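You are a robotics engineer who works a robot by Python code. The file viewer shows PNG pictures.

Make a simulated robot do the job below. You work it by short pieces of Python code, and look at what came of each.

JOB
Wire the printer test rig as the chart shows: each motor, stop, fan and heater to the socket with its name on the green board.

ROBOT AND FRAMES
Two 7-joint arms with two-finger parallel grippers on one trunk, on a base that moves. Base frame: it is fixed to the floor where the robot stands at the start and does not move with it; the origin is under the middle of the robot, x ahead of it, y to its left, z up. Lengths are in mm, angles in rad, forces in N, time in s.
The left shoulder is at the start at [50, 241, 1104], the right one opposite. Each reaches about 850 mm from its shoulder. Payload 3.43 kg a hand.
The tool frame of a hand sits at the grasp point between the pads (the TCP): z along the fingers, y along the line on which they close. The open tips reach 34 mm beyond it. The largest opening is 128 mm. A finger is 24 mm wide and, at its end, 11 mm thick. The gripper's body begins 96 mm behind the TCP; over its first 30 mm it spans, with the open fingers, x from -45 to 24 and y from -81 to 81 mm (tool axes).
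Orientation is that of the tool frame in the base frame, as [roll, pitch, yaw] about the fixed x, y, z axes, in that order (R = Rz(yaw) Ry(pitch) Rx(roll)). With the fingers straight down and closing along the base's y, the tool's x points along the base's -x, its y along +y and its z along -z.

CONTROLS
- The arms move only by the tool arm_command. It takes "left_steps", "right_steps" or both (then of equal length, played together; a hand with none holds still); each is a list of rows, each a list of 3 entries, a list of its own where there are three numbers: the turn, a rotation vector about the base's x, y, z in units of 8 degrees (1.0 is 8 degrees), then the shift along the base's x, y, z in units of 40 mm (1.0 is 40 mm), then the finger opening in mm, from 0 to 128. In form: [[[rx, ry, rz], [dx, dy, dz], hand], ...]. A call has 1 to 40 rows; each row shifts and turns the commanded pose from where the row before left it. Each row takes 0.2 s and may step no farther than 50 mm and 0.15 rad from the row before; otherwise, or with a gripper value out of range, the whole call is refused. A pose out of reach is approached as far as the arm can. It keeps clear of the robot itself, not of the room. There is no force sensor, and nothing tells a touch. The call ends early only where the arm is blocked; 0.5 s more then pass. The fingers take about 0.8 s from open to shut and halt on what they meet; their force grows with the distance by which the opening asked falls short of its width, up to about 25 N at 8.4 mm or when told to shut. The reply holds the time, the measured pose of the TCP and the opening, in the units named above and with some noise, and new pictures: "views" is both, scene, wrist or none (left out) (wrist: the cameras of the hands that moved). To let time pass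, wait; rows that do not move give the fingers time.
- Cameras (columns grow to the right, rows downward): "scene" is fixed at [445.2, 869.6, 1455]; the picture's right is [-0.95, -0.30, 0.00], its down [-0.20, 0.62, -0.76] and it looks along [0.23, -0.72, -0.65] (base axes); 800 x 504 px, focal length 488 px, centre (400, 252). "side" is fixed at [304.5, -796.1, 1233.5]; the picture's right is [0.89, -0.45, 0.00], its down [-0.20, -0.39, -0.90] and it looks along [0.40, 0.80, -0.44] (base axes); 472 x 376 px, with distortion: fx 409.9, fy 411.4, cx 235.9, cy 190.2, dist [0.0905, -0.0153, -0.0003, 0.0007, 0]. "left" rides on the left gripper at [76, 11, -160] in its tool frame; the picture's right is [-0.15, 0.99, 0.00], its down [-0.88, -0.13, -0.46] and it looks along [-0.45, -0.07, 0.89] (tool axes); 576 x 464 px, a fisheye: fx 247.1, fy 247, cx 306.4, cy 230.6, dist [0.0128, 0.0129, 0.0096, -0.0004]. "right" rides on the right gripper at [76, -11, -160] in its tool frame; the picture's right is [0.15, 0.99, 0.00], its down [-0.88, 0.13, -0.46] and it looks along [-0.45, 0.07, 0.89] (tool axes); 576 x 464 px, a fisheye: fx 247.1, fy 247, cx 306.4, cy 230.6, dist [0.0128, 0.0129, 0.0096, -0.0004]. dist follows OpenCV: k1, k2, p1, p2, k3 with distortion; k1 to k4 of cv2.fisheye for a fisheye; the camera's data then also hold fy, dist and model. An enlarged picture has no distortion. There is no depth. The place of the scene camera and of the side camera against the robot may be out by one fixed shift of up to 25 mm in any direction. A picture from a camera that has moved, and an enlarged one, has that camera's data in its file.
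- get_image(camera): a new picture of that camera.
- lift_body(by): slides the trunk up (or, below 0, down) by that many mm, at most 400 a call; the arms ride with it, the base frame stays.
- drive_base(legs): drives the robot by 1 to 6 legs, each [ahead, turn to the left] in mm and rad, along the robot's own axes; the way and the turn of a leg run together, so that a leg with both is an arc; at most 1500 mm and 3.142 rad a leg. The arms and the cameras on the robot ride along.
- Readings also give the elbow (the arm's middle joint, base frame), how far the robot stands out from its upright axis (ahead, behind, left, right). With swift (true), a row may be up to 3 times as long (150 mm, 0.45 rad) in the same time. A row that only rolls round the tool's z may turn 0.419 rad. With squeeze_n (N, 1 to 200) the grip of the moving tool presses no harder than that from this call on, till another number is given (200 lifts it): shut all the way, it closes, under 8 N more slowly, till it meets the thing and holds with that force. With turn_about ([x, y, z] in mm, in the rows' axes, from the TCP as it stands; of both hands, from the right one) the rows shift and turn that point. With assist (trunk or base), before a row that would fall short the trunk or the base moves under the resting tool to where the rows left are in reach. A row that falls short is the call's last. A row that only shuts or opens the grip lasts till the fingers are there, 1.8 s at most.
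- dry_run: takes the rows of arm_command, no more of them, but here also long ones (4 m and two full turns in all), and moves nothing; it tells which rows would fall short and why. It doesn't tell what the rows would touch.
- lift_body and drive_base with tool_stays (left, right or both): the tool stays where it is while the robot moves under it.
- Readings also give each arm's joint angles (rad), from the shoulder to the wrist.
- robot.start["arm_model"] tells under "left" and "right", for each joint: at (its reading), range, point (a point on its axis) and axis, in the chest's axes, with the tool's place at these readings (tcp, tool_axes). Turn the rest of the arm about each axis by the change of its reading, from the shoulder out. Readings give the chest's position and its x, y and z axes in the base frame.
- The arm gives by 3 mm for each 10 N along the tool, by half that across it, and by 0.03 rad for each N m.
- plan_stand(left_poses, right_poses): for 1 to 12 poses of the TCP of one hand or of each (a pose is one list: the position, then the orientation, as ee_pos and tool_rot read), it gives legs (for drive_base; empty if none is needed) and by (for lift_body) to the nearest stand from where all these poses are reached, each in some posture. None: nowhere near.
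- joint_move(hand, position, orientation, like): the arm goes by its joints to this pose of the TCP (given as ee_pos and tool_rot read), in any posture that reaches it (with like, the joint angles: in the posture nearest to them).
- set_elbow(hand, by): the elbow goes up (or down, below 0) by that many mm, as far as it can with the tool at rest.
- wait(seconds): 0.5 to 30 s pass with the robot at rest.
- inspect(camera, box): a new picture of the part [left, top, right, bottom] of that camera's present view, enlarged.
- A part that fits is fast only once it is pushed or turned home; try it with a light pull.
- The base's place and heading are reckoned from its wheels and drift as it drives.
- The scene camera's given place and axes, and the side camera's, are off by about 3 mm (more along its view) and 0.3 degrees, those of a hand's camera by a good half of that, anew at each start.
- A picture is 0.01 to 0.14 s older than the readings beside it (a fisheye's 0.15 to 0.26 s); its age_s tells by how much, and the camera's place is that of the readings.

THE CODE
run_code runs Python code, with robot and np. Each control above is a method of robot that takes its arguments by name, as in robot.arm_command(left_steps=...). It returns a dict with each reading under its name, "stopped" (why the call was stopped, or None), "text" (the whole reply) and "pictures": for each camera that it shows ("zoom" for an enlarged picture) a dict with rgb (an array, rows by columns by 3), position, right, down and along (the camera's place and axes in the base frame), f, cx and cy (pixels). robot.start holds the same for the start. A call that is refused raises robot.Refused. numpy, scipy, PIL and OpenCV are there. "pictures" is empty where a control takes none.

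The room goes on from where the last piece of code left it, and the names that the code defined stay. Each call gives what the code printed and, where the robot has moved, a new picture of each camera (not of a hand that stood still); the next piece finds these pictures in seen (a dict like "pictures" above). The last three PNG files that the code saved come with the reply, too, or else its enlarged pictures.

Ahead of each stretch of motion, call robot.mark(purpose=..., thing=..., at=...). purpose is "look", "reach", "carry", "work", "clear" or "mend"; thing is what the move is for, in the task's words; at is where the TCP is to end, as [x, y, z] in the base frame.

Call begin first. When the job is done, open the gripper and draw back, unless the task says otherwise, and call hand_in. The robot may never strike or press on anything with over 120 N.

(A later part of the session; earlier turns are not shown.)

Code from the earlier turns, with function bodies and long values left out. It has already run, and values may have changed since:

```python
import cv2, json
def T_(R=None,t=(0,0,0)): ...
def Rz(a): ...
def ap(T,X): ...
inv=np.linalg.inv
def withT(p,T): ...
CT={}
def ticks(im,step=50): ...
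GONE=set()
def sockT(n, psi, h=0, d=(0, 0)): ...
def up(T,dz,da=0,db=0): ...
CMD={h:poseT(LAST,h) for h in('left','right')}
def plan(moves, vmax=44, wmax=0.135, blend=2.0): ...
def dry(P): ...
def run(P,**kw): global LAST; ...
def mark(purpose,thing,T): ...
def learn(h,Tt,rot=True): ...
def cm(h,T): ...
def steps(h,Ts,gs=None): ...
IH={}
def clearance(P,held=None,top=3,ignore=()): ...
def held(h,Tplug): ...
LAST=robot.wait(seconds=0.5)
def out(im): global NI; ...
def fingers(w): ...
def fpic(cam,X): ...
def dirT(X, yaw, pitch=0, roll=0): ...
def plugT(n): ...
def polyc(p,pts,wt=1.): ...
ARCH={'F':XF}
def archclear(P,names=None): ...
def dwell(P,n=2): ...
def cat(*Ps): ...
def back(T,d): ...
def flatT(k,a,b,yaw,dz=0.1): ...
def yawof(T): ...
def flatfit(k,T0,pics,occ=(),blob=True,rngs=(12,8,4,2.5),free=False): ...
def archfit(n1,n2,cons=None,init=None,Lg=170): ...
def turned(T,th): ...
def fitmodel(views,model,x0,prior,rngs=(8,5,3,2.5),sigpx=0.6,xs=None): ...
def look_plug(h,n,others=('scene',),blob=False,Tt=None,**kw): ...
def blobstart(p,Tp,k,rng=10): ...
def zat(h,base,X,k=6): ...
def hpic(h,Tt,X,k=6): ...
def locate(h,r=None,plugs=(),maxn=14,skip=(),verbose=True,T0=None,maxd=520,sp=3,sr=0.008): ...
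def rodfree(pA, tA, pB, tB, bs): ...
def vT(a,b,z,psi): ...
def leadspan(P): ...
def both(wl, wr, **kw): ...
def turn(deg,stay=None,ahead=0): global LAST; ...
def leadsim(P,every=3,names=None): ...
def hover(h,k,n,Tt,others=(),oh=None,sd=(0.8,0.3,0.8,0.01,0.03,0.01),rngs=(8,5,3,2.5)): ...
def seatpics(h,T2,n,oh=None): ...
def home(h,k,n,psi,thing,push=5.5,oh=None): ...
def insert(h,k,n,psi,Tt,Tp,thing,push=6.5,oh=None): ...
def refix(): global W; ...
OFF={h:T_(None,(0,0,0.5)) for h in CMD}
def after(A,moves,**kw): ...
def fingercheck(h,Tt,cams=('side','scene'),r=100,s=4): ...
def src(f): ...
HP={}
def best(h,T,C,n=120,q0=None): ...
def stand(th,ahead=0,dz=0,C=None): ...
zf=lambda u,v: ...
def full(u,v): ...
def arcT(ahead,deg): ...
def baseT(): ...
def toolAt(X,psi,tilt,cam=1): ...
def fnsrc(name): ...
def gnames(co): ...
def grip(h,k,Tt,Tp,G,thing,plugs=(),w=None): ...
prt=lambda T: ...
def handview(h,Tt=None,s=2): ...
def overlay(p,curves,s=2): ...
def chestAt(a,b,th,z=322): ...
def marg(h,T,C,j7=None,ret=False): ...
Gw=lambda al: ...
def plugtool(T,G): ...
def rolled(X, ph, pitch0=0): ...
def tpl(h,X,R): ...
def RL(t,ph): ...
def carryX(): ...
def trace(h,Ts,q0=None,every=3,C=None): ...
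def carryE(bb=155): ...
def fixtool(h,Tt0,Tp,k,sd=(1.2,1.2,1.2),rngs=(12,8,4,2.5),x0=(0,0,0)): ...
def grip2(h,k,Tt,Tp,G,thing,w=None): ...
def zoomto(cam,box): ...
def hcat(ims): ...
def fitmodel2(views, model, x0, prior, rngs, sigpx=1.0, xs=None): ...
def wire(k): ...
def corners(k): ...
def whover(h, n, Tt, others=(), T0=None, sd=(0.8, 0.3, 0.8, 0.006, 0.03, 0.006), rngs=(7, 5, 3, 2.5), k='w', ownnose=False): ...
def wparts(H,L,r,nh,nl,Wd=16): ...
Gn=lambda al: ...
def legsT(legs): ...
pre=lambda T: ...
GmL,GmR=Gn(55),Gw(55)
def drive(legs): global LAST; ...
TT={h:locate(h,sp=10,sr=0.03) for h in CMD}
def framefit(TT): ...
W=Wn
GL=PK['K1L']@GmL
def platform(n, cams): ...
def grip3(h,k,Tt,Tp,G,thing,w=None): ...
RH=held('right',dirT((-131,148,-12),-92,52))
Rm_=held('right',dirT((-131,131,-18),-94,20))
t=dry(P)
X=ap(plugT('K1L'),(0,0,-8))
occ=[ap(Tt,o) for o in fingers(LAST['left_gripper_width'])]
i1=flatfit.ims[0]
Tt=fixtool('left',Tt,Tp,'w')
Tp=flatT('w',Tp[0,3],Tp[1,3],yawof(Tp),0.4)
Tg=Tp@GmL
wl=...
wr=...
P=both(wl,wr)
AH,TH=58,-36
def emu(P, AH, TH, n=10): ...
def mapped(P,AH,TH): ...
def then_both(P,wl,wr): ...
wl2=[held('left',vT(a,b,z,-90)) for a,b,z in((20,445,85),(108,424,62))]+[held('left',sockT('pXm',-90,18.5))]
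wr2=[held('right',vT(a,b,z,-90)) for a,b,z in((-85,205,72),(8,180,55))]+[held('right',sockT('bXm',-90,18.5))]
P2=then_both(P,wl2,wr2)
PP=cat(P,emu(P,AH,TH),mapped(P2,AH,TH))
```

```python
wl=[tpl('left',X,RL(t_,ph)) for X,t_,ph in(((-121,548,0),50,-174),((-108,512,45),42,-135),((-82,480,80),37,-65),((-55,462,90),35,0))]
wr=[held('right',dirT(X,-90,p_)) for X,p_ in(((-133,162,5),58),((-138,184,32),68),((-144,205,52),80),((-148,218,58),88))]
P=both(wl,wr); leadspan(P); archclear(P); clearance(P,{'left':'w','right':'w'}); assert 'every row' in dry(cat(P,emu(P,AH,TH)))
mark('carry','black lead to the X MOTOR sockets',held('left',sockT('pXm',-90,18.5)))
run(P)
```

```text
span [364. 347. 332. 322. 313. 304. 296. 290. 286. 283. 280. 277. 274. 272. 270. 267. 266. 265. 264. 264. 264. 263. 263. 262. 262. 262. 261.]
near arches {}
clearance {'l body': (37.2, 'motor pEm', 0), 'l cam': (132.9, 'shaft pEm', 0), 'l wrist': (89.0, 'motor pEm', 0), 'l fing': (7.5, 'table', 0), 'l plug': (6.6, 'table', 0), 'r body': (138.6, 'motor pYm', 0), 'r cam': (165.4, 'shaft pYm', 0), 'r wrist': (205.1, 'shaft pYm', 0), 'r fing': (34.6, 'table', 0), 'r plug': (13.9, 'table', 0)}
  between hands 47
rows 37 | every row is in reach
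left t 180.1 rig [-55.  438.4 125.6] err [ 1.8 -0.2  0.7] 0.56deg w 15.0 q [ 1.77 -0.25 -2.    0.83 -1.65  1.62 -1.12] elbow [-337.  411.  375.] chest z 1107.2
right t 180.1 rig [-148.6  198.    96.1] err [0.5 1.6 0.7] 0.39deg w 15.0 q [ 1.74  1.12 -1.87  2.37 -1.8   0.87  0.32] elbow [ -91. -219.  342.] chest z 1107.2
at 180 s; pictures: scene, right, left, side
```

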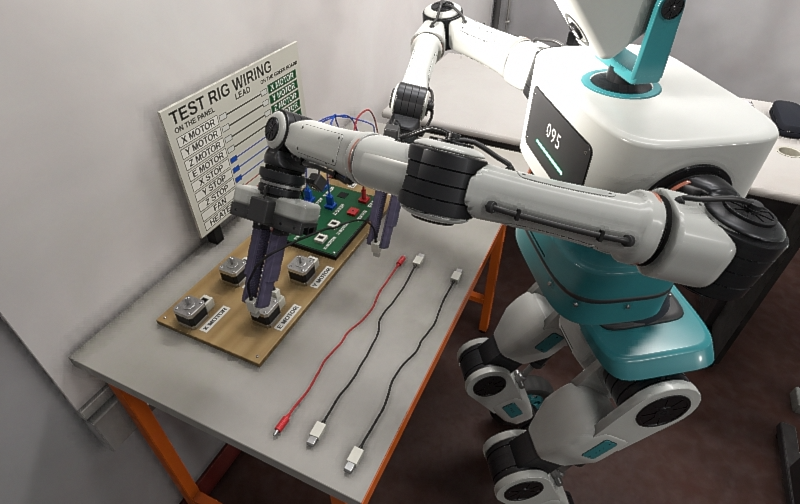

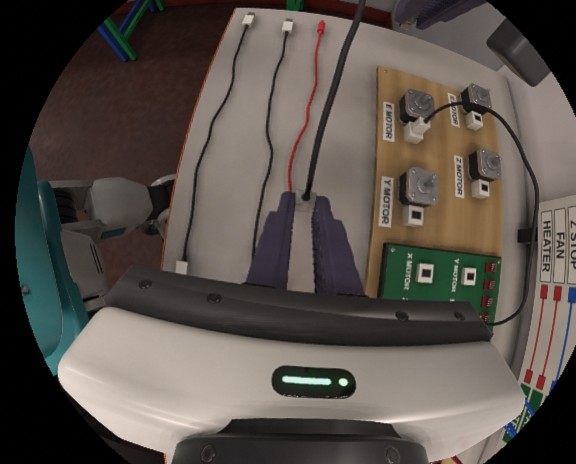

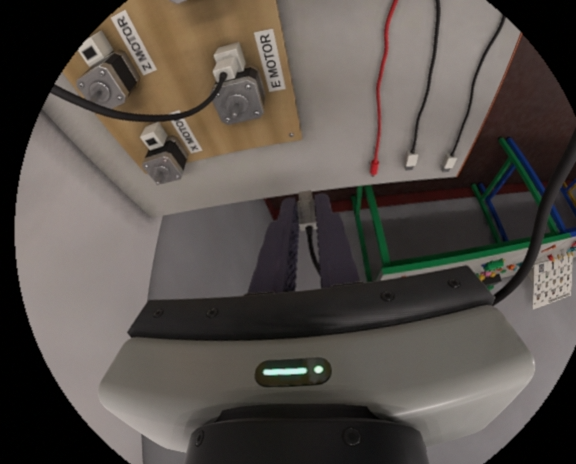

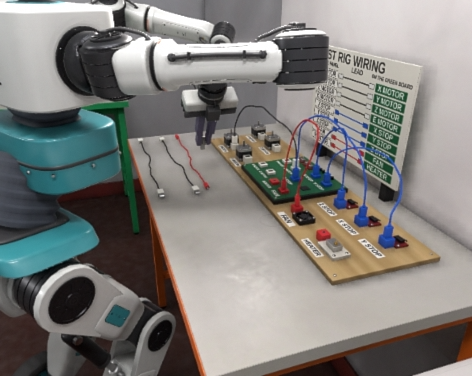

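```python
keep=dict(CMD)
r=turn(TH,stay='both',ahead=AH); print(r['stopped'])
for h in CMD: print(h,(inv(W)@CMD[h])[:3,3]-(inv(W)@keep[h])[:3,3])
TT={h:locate(h,sp=8,sr=0.02) for h in CMD}; Wn=framefit(TT); out(np.zeros((8,8,3),np.uint8))
```

```text
left t 185.8 rig [-56.8 437.2 126.4] err [0. 0. 0.] 0.00deg w 15.0 q [ 2.05  0.78 -2.18  1.97 -1.61  1.76 -0.46] elbow [-201.  547.  418.] chest z 1106.4
right t 185.8 rig [-147.6  196.9   95.3] err [0. 0. 0.] 0.00deg w 15.0 q [ 1.67  0.33 -1.77  2.   -1.58  0.81  0.06] elbow [-157. -225.  348.] chest z 1106.4
heading in rig -2.9 [-489.18  113.98  322.4 ]
None
left [ 0.01 -1.18  1.46]
right [ 1.27  0.62 -0.05]
left located by pXm(0) Lm380(0) Lm320(0) Lm440(0) 
  sd [0.56 0.7  0.79]  tool-vs-reading [ 2.3   0.22 -0.73] [-0.24 -0.22 -0.  ]
right located by pYm(0) bXm(0) bYm(0) LbXm(0) pZm(0) Lm260(1) LbYm(0) pXm(1) Lm380(0) Lm320(0) 
  sd [0.14 0.16 0.33]  tool-vs-reading [-0.68 -0.18 -0.43] [-0.05  0.13  0.18]
frame change [-0.83 -0.02] -0.0034296294542353004 res [-1.5 -0.2  0.   1.5  0.2 -1. ]
at 186 s; pictures: scene, side, o092.png
```

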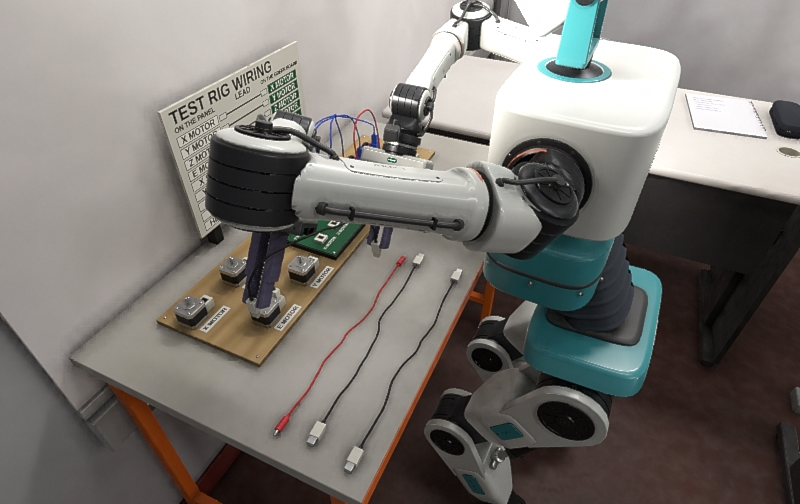

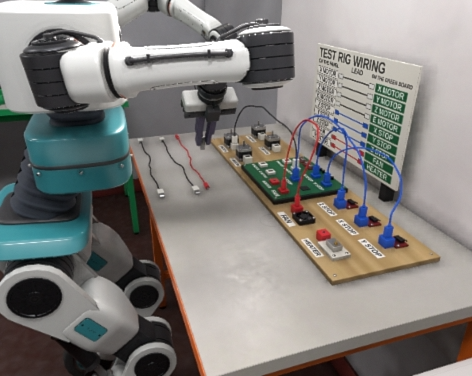

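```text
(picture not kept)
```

```python
W=Wn
for h in CMD: learn(h,TT[h],rot=False); OFF[h]=T_(None,(0,0.3,0.5))
wl2=[held('left',vT(a,b,z,-90)) for a,b,z in((25,446,88),(110,424,66),(115,420,34))]+[held('left',sockT('pXm',-90,18.5))]
wr2=[held('right',vT(a,b,z,-90)) for a,b,z in((-70,205,70),(8,180,58),(15,172,32))]+[held('right',sockT('bXm',-90,18.5))]
P=dwell(both(wl2,wr2,vmax=36)); leadspan(P); archclear(P); clearance(P,{'left':'w','right':'w'}); assert 'every row' in dry(P)
run(P)
TT={'right':locate('right'),'left':locate('left',sr=0.003)}
HP['right']=whover('right','bXm',TT['right'],[('side','sides'),('scene',True)],T0=IH['right']@T_(None,(-0.5,0,0.3)),sd=(0.8,0.3,0.8,0.006,0.02,0.006),rngs=(6,4,3,2.5))
HP['left']=whover('left','pXm',TT['left'],[('scene',True),('right','sides')],ownnose='sides')
```

```text
left offset [-1.5  -0.2   0.73] [0. 0. 0.]
right offset [1.5  0.2  0.43] [0. 0. 0.]
span [259. 259. 260. 260. 262. 264. 266. 269. 269. 269. 269.]
near arches {('l', 'E', 'body'): (21, 8), ('r', 'Zs', 'body'): (13, 10), ('r', 'F', 'body'): (23, 8), ('r', 'F', 'wrist'): (23, 10), ('r', 'Zs', 'wrist'): (20, 8)}
clearance {'l body': (34.7, 'chart', 8), 'l cam': (74.7, 'chart', 8), 'l wrist': (61.6, 'chart', 8), 'l fing': (16.9, 'motor pXm', 8), 'l plug': (5.5, 'pXm', 8), 'r body': (88.5, 'plug bZs', 8), 'r cam': (175.0, 'chart', 10), 'r wrist': (135.2, 'plug bF', 10), 'r fing': (20.2, 'bXm', 10), 'r plug': (5.5, 'bXm', 8)}
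  between hands 86
rows 11 | every row is in reach
left t 188.2 rig [115.5 396.4  51.3] err [ 0.4  0.1 -2. ] 0.07deg w 15.0 q [ 1.69  0.32 -2.13  1.01 -1.66  1.59 -0.84] elbow [-122.  416.  348.] chest z 1106.4
right t 188.2 rig [ 13.9 145.   55.6] err [-1.4 -1.6  0.4] 0.32deg w 15.0 q [ 1.46  0.34 -1.65  1.41 -1.28  0.95 -0.69] elbow [-156. -233.  288.] chest z 1106.4
right located by bYm(0) pYm(0) LbYm(1) Lm260(0) Lm320(0) Lm380(0) Lm440(0) 
  sd [0.15 0.07 0.2 ]  tool-vs-reading [ 0.7   1.02 -1.26] [ 0.11  0.02 -0.04]
left located by pZm(0) Lm320(1) pXm(1) Lm440(2) 
  sd [0.13 0.07 0.19]  tool-vs-reading [0.83 1.37 0.63] [-0.09  0.    0.15]
in hand: change [ 0.   -0.07  0.7 ] [-0.02  1.25  0.04] sd [0.06 0.07 0.16 0.27 0.34 0.29]
nose - socket [-0.65 -0.65  4.1 ] axis [-0.25 -1.38] psi -90.0
in hand: change [ 0.28 -0.1   0.13] [ 0.02 -0.29  0.03] sd [0.16 0.09 0.08 0.23 0.58 0.31]
nose - socket [1.26 1.61 4.4 ] axis [0.04 0.15] psi -89.9
at 188 s; pictures: scene, right, left, side, o093.png, o094.png
```

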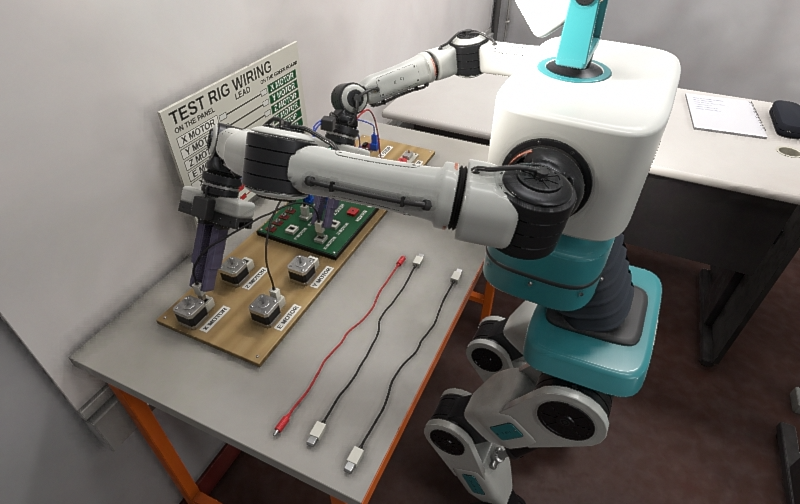

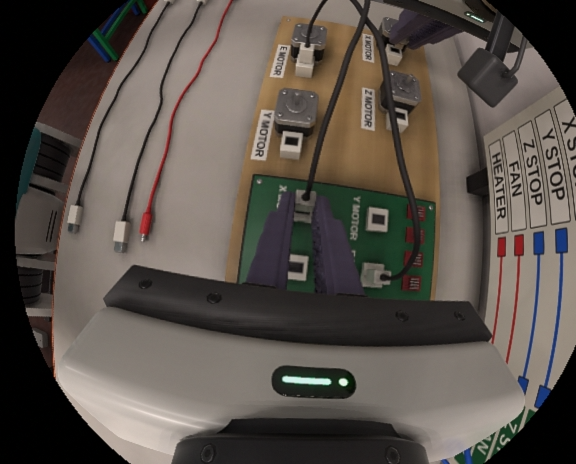

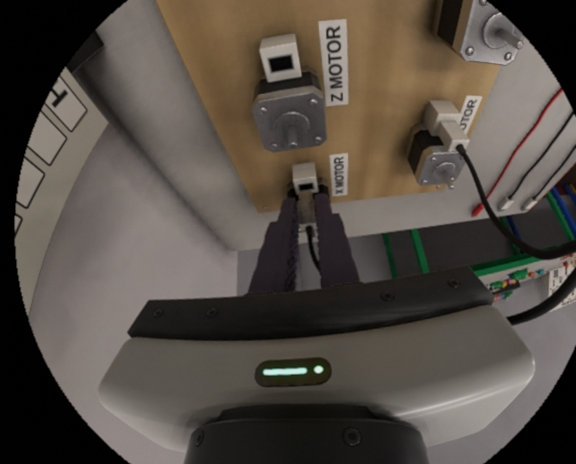

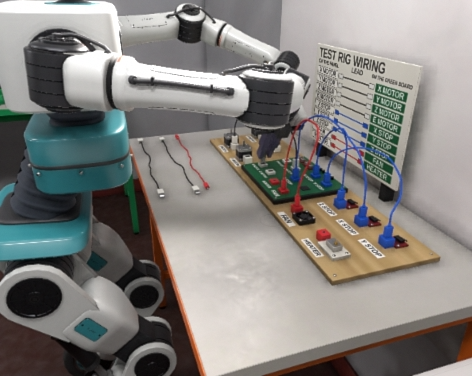

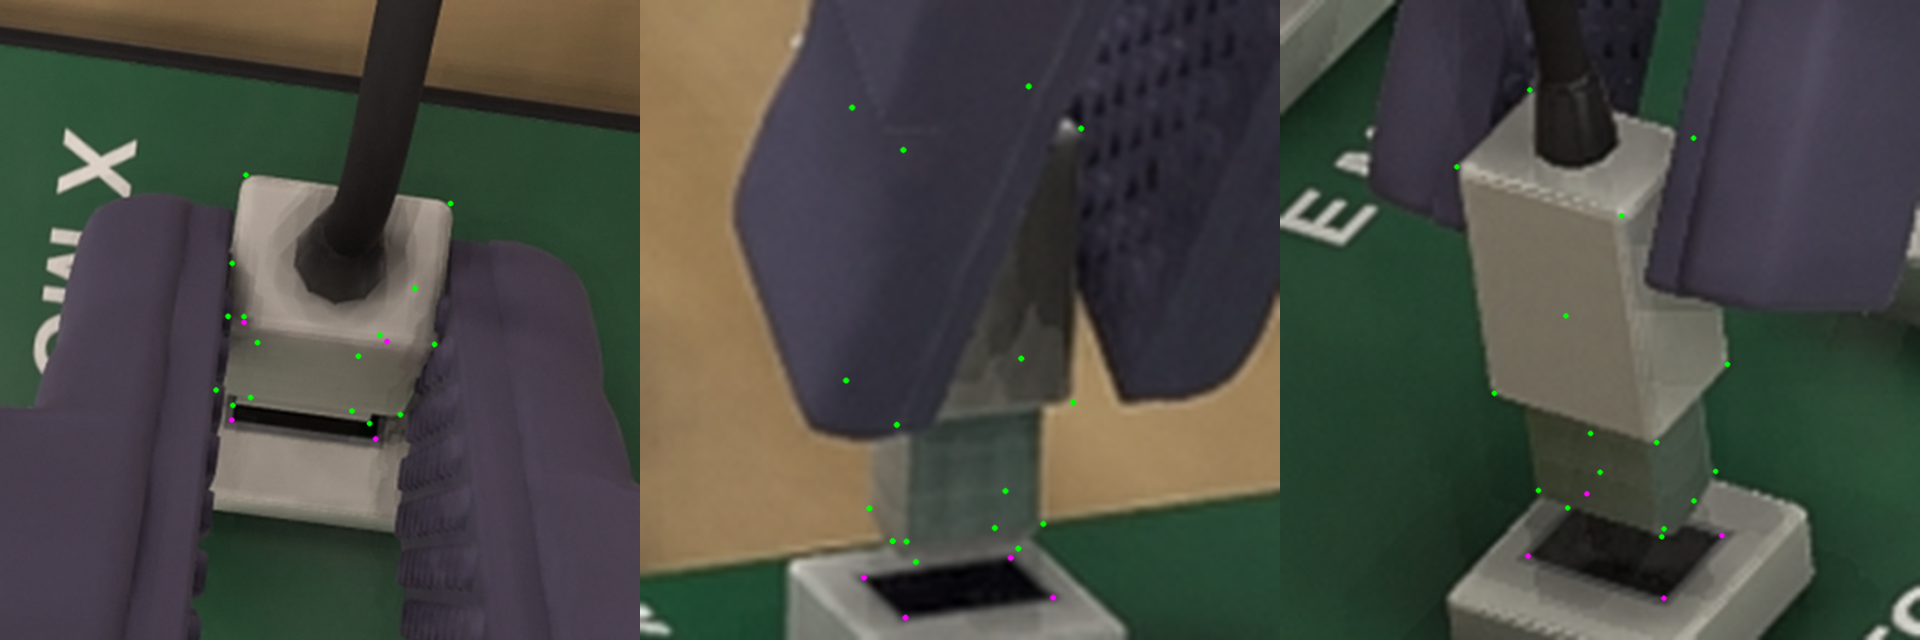

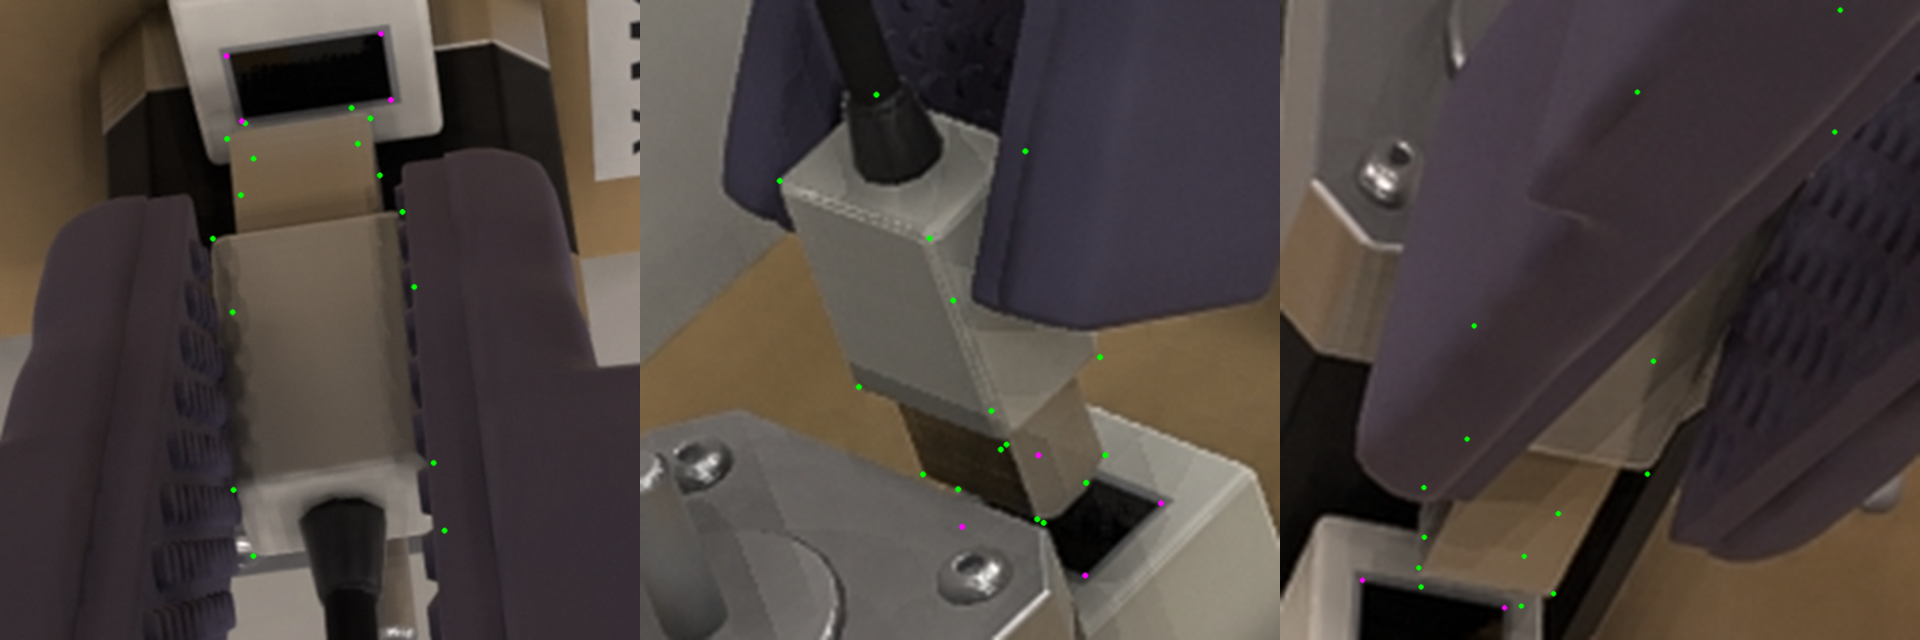

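```python
ok=insert('left','w','pXm',-90,TT['left'],HP['left'],'white plug in the socket of the X MOTOR',oh='right'); print(ok)
```

```text
left offset [-1.17 -1.57  1.4 ] [ 0.14  0.03 -0.11]
left t 189.7 rig [113.4 394.1  43.6] err [-0.6 -0.6  0.6] 0.32deg w 15.0 q [ 1.67  0.31 -2.13  1.01 -1.66  1.58 -0.83] elbow [-120.  417.  340.] chest z 1106.5
left located by pZm(0) Lm320(0) Lm440(0) 
  sd [0.27 0.2  0.44]  tool-vs-reading [1.19 1.64 0.54] [-0.26 -0.36 -0.03]
half in: plug - seat [-0.19 -0.46  9.62] nose in by 3.4
left t 190.8 rig [113.3 395.2  34.4] err [-0.7  0.2  4.9] 0.43deg w 15.0 q [ 1.65  0.3  -2.13  1.   -1.67  1.57 -0.83] elbow [-120.  414.  337.] chest z 1107.1
left t 191.9 rig [114.8 393.9  35.8] err [ 0.6 -1.3 -1.7] 0.53deg w 15.0 q [ 1.66  0.32 -2.13  1.02 -1.67  1.57 -0.83] elbow [-120.  420.  340.] chest z 1107.3
left located by pZm(0) Lm320(0) Lm440(0) 
  sd [0.22 0.2  0.41]  tool-vs-reading [-0.41  2.34 -0.81] [-0.21 -0.38 -0.07]
under pull: plug - seat [-0.16 -0.41  0.19]
True
at 192 s; pictures: scene, left, side, o095.png
```

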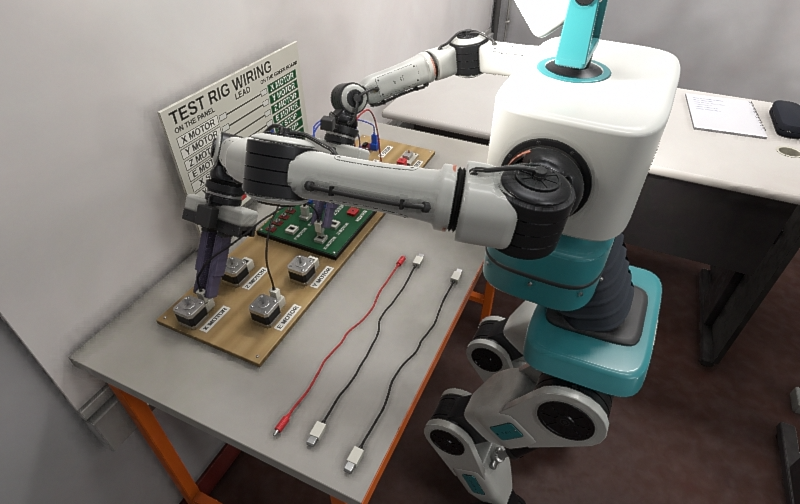

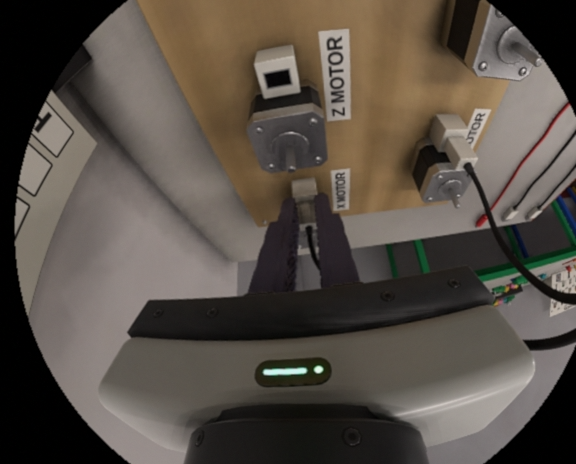

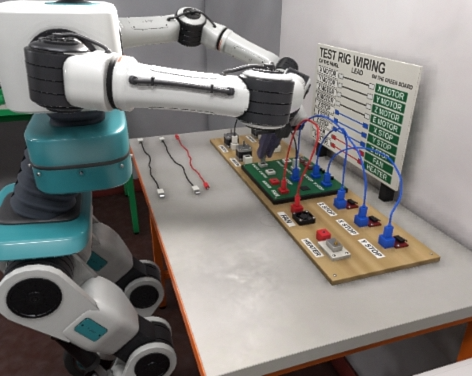

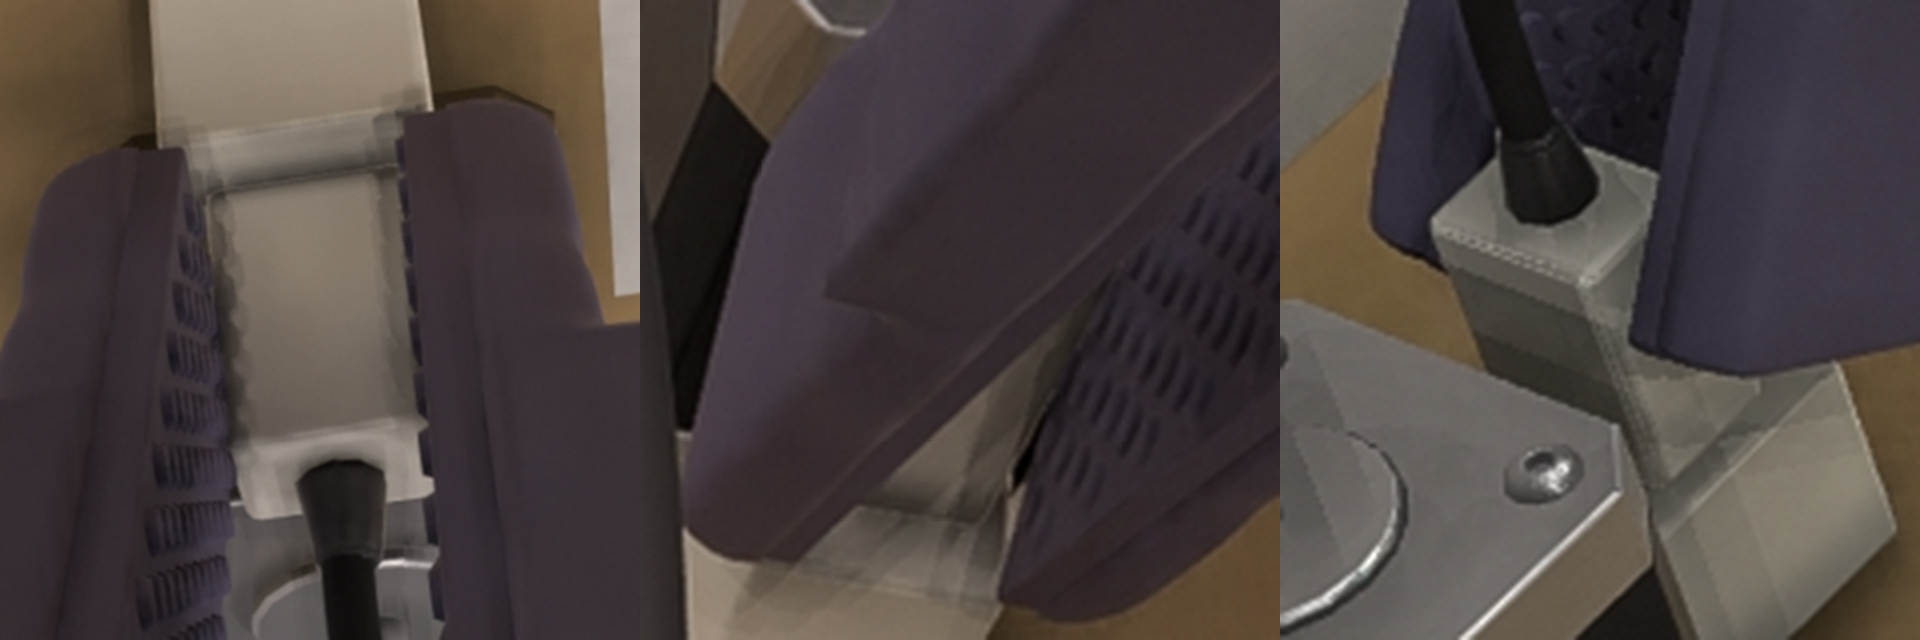

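```python
TT['left']=insert.T; TT['right']=locate('right')
ok=insert('right','w','bXm',-90,TT['right'],HP['right'],'white plug in the X MOTOR socket on the board'); print(ok)
```

```text
right located by bYm(0) pYm(0) LbYm(1) Lm260(0) Lm320(0) Lm380(0) Lm440(0) 
  sd [0.15 0.07 0.2 ]  tool-vs-reading [ 0.3   0.84 -0.74] [0.11 0.09 0.11]
right offset [0.14 0.49 0.63] [ 0.14 -0.25 -0.02]
right t 193.3 rig [ 14.3 144.   46. ] err [-1.2 -1.9  1.7] 0.25deg w 15.0 q [ 1.43  0.36 -1.64  1.41 -1.28  0.92 -0.73] elbow [-161. -235.  279.] chest z 1107.4
right located by bYm(0) pYm(0) LbYm(1) pZm(0) Lm260(1) Lm320(0) Lm380(0) Lm440(0) 
  sd [0.11 0.07 0.18]  tool-vs-reading [ 0.98  1.66 -0.64] [-0.13 -0.01 -0.11]
half in: plug - seat [0.23 0.15 8.71] nose in by 4.3
right t 194.4 rig [ 14.9 144.5  36. ] err [-0.3 -1.4  5.2] 0.16deg w 15.0 q [ 1.41  0.36 -1.64  1.4  -1.29  0.9  -0.74] elbow [-164. -238.  274.] chest z 1107.4
right t 195.3 rig [ 14.9 144.9  36.3] err [-0.3 -1.  -2.5] 0.41deg w 15.0 q [ 1.43  0.35 -1.67  1.41 -1.28  0.9  -0.73] elbow [-163. -234.  280.] chest z 1107.4
right located by bYm(0) pYm(0) LbYm(1) pZm(0) Lm260(0) Lm320(0) Lm380(0) 
  sd [0.1  0.07 0.19]  tool-vs-reading [0.1  0.89 0.34] [0.06 0.08 0.07]
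under pull: plug - seat [ 0.08  0.14 -0.1 ]
True
at 195 s; pictures: scene, right, side, o096.png
```

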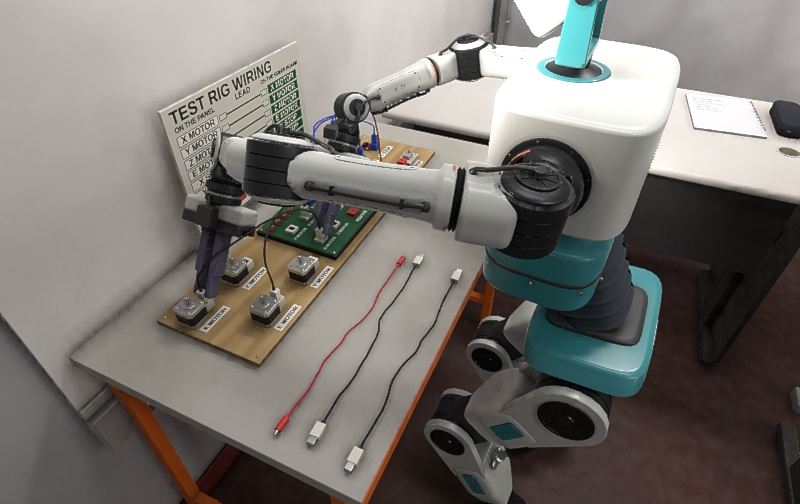

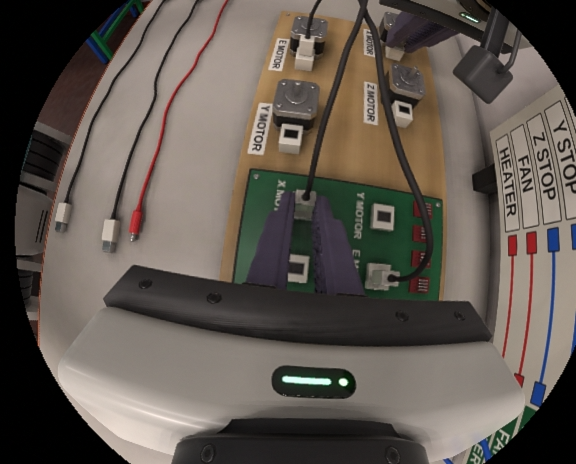

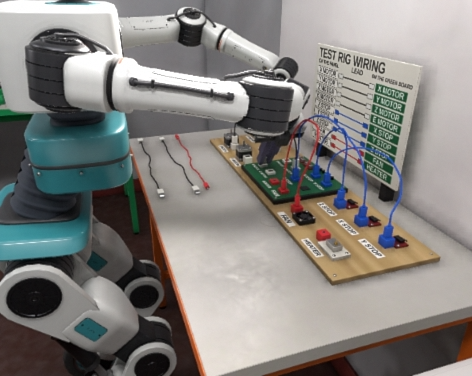

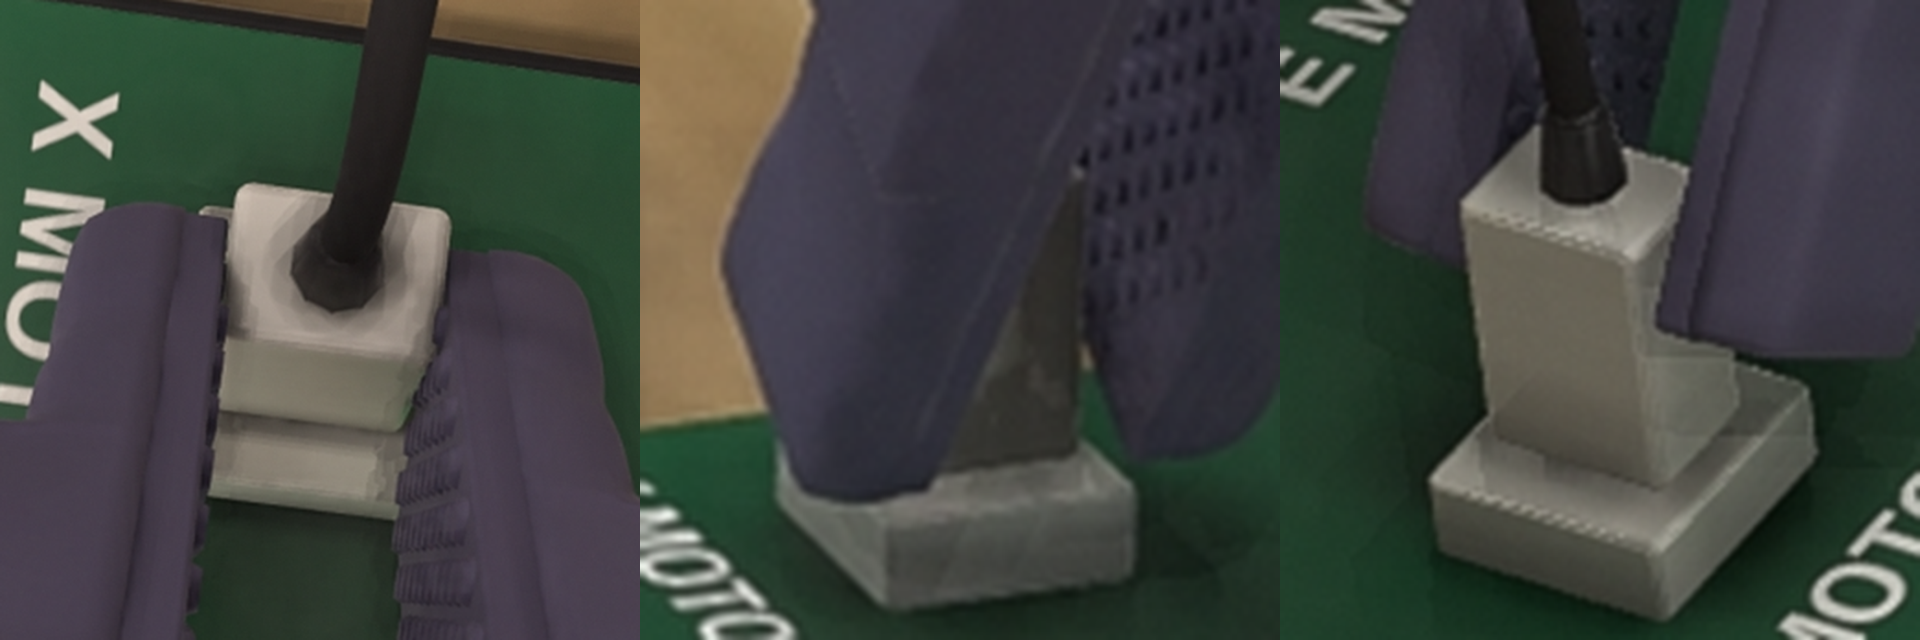

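```python
TT['right']=insert.T
zs=withT(robot.inspect(camera='scene',box=[160,170,350,320])['pictures']['zoom'],CT['scene'])
pR=handview('right',TT['right'])
out(ticks(cv2.resize(zs['rgb'],None,fx=2,fy=2,interpolation=cv2.INTER_CUBIC)))
out(ticks(cv2.resize(pR['rgb'][0:300,260:560],None,fx=3,fy=3,interpolation=cv2.INTER_CUBIC)))
```

```text
at 195 s; pictures: o097.png, o098.png
```

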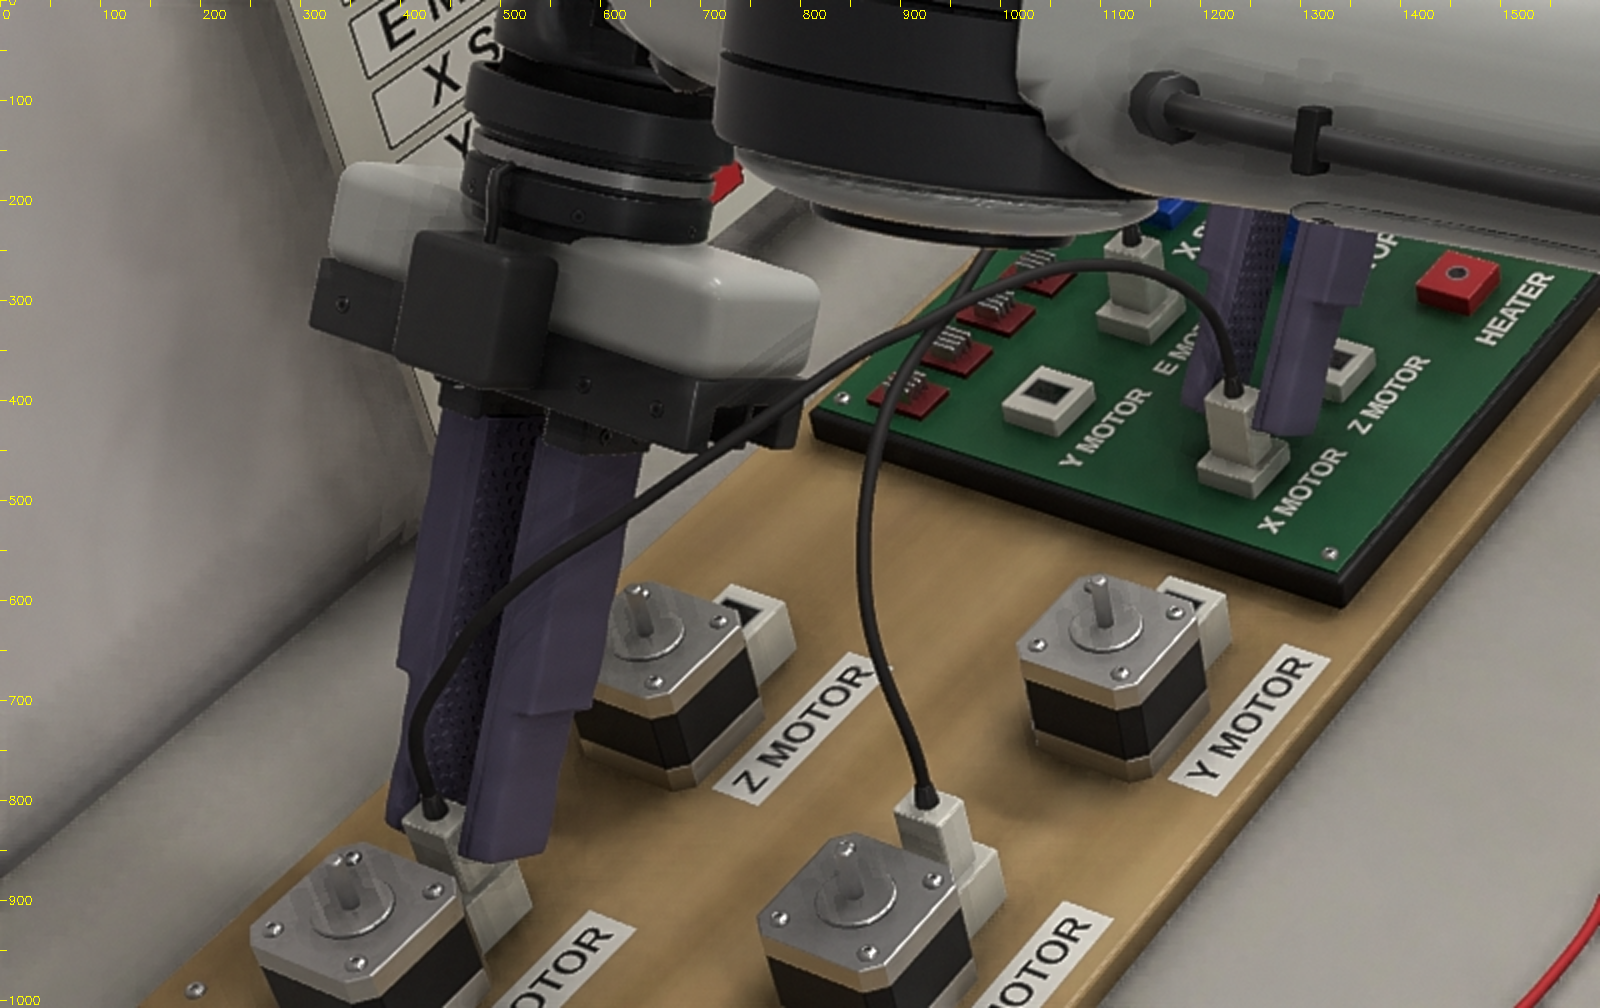

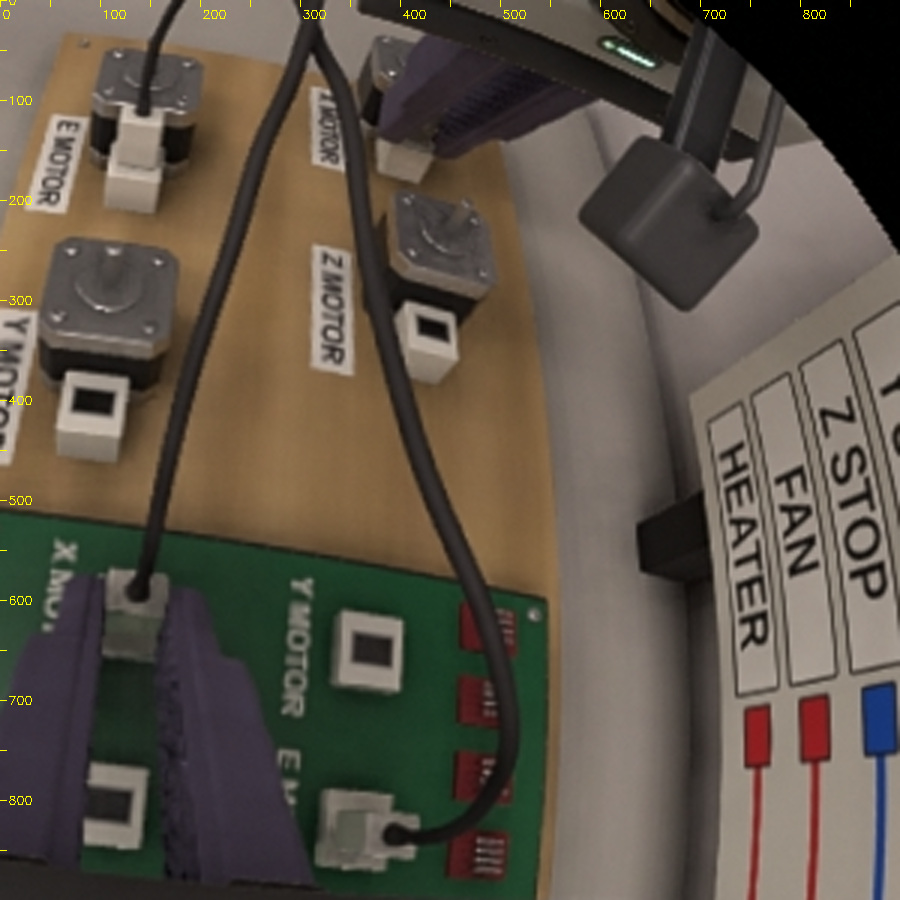

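```python
ptsS=np.array([(415,740),(440,670),(500,600),(600,525),(700,460),(800,390),(900,330),(1000,285),(1080,262),(1150,275),(1205,315)])/2
ptsR=np.array([(150,540),(170,440),(200,330),(235,220),(265,130),(300,50)])/3+[260,0]
c1,c2=polyc(zs,ptsS,0.3),polyc(pR,ptsR,1.0)
ARCH['X']=archfit('bXm','pXm',cons=lambda X:np.r_[c1(X),c2(X)]); print(np.round(ARCH['X'][::3]))
B0=baseT(); AH,TH=-58,36; Bn=B0@arcT(AH,TH); pre=lambda T:B0@inv(Bn)@T
PK={n:flatT('w',*plugT(n)[:2,3],yawof(plugT(n)),0.3) for n in('K2L','K2R','K3L','K3R')}
GmL,GmR=Gn(55),Gw(55); GL=PK['K2L']@GmL; GR=PK['K2R']@GmR
SL=held('left',sockT('pXm',-90)); SR=held('right',sockT('bXm',-90))
R1=toolAt((-195,135,85),-75,-15); L1=T_(Rz(np.radians(25))@RL(10,-80),(-215,575,200))
print(np.round(pre(L1)[:3,3]),np.round(pre(R1)[:3,3]))
A={**steps('left',[SL,SL],[0,22]),**steps('right',[SR,SR],[0,22])}
B=after(A,{'left':dict(w=[cm('left',back(SL,95)),up(back(SL,105),78,-5,0),pre(L1)],g=[22,22,24],vmax=32),
           'right':dict(w=[cm('right',up(SR,52,0,-12)),up(SR,75,-45,-22),toolAt((-130,60,110),-90,15),pre(R1)],g=22)})
PA=cat(A,B); archclear(PA); clearance(PA); dry(PA)
for i in range(2,10): archclear({'left':([PA['left'][0][i]],[22])})
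IHs=dict(IH); IH['left']=inv(GmL); IH['right']=inv(GmR)
L2=T_(RL(6,-180),(-205,550,75))
PB=after(PA,{'right':dict(w=[pre(up(GR,20)),pre(GR),pre(held('right',dirT((-194,138,-12),-90,52)))],g=24),'left':dict(w=[pre(L2)])}); PC=after(cat(PA,PB),{'left':dict(w=[pre(up(GL,20)),pre(GL)],g=24)})
PP=cat(PA,PB,PC); dry(PP); IH.update(IHs); Q=trace('left',PP['left'][0],every=8); Q=trace('right',PP['right'][0],every=8)
```

```text
[[ 15. 170.  30.]
 [ 15. 181.  64.]
 [ 17. 203.  92.]
 [ 22. 232. 112.]
 [ 29. 266. 122.]
 [ 35. 301. 126.]
 [ 43. 335. 126.]
 [ 56. 368. 119.]
 [ 75. 395. 106.]
 [ 96. 412.  83.]
 [111. 420.  52.]]
[ 58. 304. 200.] [-185.  -64.   85.]
near arches {('l', 'E', 'body'): (15, 0), ('l', 'X', 'fing'): (6, 0), ('l', 'X', 'body'): (-4, 1), ('l', 'E', 'fing'): (28, 19), ('r', 'F', 'body'): (14, 1), ('r', 'F', 'wrist'): (7, 0), ('r', 'Zs', 'body'): (-2, 0), ('r', 'Zs', 'wrist'): (11, 1), ('r', 'X', 'fing'): (6, 0)}
clearance {'l body': (34.7, 'chart', 4), 'l cam': (43.9, 'chart', 14), 'l wrist': (61.6, 'chart', 4), 'l fing': (-2.6, 'plug pXm', 0), 'r body': (68.7, 'plug bZs', 0), 'r cam': (157.9, 'plug bEm', 1), 'r wrist': (113.7, 'plug bF', 0), 'r fing': (-2.6, 'plug bXm', 0)}
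  between hands 86
rows 20 | every row is in reach
near arches {('l', 'E', 'body'): (15, 0), ('l', 'X', 'fing'): (11, 0), ('l', 'X', 'body'): (0, 0)}
near arches {('l', 'E', 'body'): (15, 0), ('l', 'X', 'fing'): (16, 0), ('l', 'X', 'body'): (6, 0)}
near arches {('l', 'E', 'body'): (19, 0), ('l', 'X', 'fing'): (27, 0), ('l', 'X', 'body'): (26, 0)}
near arches {('l', 'X', 'fing'): (27, 0)}
near arches {('l', 'X', 'fing'): (26, 0)}
near arches {}
near arches {}
near arches {}
rows 44 | every row is in reach
0 [ 1.66  0.31 -2.13  1.01 -1.67  1.57 -0.83] 0.0
8 [ 1.9   0.21 -2.03  0.97 -1.54  1.84 -0.86] 0.0
16 [ 1.97  0.45 -1.89  1.26 -1.35  1.74  0.2 ] 0.0
24 [ 1.93  0.54 -1.93  1.45 -1.35  1.54  1.05] 0.0
32 [ 1.84  0.54 -2.01  1.52 -1.42  1.33  1.91] 0.0
40 [ 1.8   0.12 -2.27  1.62 -1.82  1.51  2.55] 0.0
43 [ 1.68 -0.05 -2.38  1.5  -1.89  1.61  2.68] 0.0
0 [ 1.43  0.35 -1.66  1.4  -1.27  0.89 -0.74] 0.0
8 [ 1.84  0.56 -1.81  2.11 -1.39  1.21 -0.06] 0.0
16 [ 1.94  0.54 -1.98  2.2  -1.36  1.47  0.29] 0.0
24 [ 1.74  0.13 -2.13  1.71 -1.17  1.72  0.35] 0.0
32 [ 1.86  0.55 -2.11  2.18 -1.49  1.27  0.52] 0.0
40 [ 1.88  0.66 -2.12  2.27 -1.58  1.19  0.54] 0.0
43 [ 1.88  0.66 -2.12  2.27 -1.58  1.19  0.54] 0.0
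at 195 s; pictures: scene, side
```

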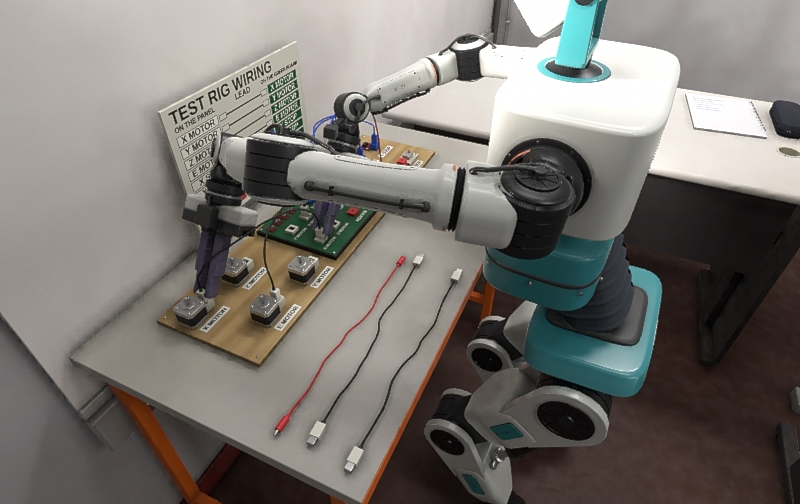

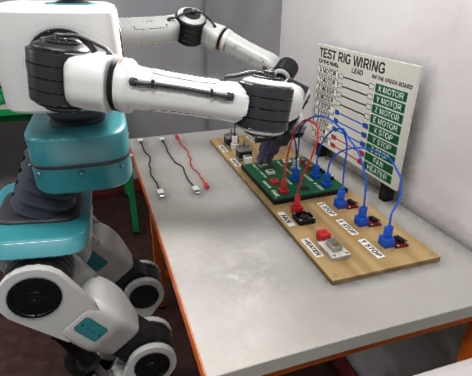

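```python
mark('clear','black lead of the X MOTOR',pre(R1))
run(PA)
mark('reach','black lead for the Z MOTOR',R1)
r=drive([(AH,TH)])
TT={h:locate(h,sp=8,sr=0.02) for h in CMD}; Wn=framefit(TT); out(np.zeros((8,8,3),np.uint8))
```

```text
left t 200.2 rig [ 57.3 304.9 198.9] err [-0.4  1.2 -1.1] 0.37deg w 24.1 q [ 2.01  0.53 -1.91  1.4  -1.32  1.63  0.48] elbow [-161.  477.  437.] chest z 1107.9
right t 200.2 rig [-183.3  -64.6   85.9] err [ 1.2 -0.9  0.9] 0.24deg w 21.8 q [ 1.94  0.55 -1.98  2.2  -1.35  1.47  0.29] elbow [-196. -289.  416.] chest z 1107.9
left t 202.3 rig [-215.5  576.3  198.1] err [0. 0. 0.] 0.00deg w 24.1 q [ 2.01  0.53 -1.91  1.4  -1.32  1.63  0.48] elbow [-496.  584.  437.] chest z 1107.6
right t 202.3 rig [-191.9  135.1   86.9] err [0. 0. 0.] 0.00deg w 21.8 q [ 1.94  0.54 -1.98  2.2  -1.35  1.47  0.29] elbow [-68. -54. 414.] chest z 1107.6
None base [-540.09   97.35] 33.41368307499316
left located by Lm380(0) 
  sd [5.19 5.77 7.44]  tool-vs-reading [-0.05  0.46 -0.23] [0.05 0.02 0.03]
right located by pYm(0) bZm(1) bH(0) Lm260(1) bYm(0) LbXm(0) LbZm(0) LbH(0) LbEm(0) LbZs(0) 
  sd [0.15 0.32 0.34]  tool-vs-reading [-0.44  0.65 -1.76] [-0.03 -0.1  -0.05]
frame change [ 0.4  -0.47] 0.024600769785863365 res [-0.1  0.1 -0.3  0.1 -0.1  0.2]
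at 202 s; pictures: scene, right, left, side, o099.png
```

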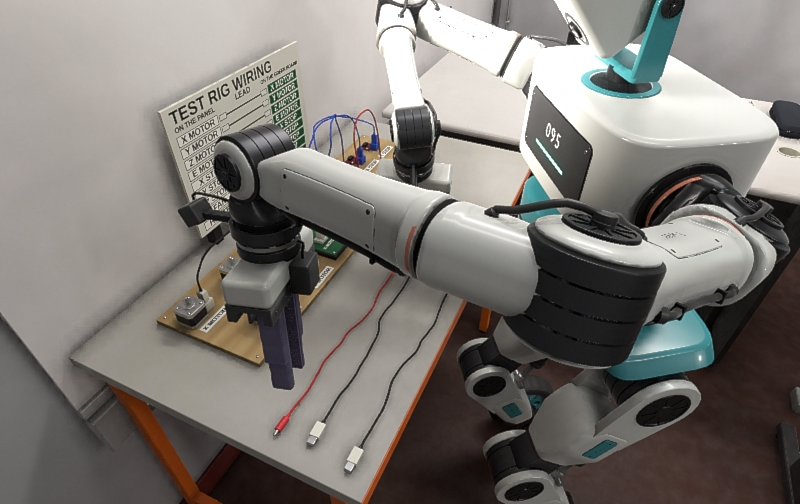

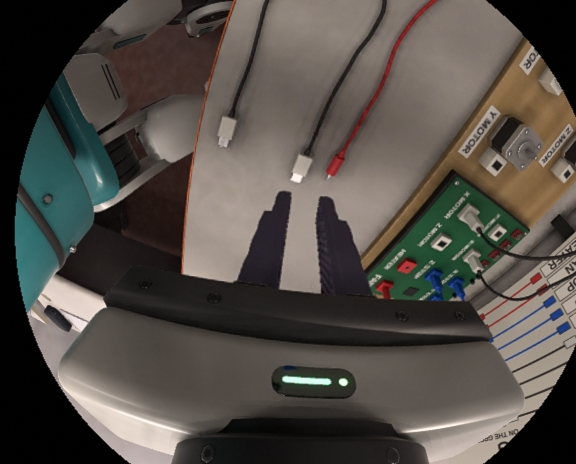

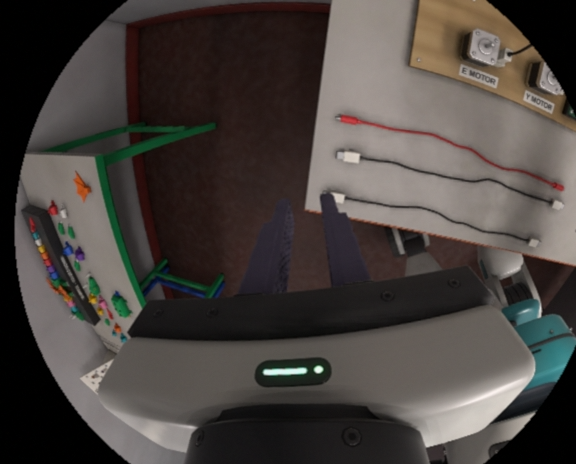

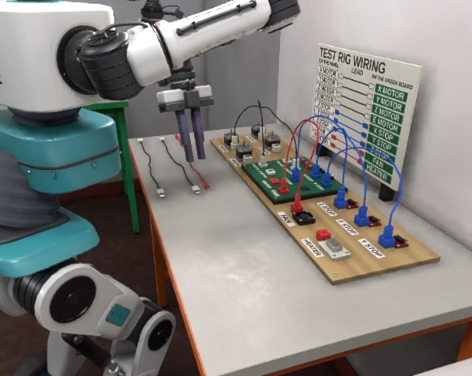

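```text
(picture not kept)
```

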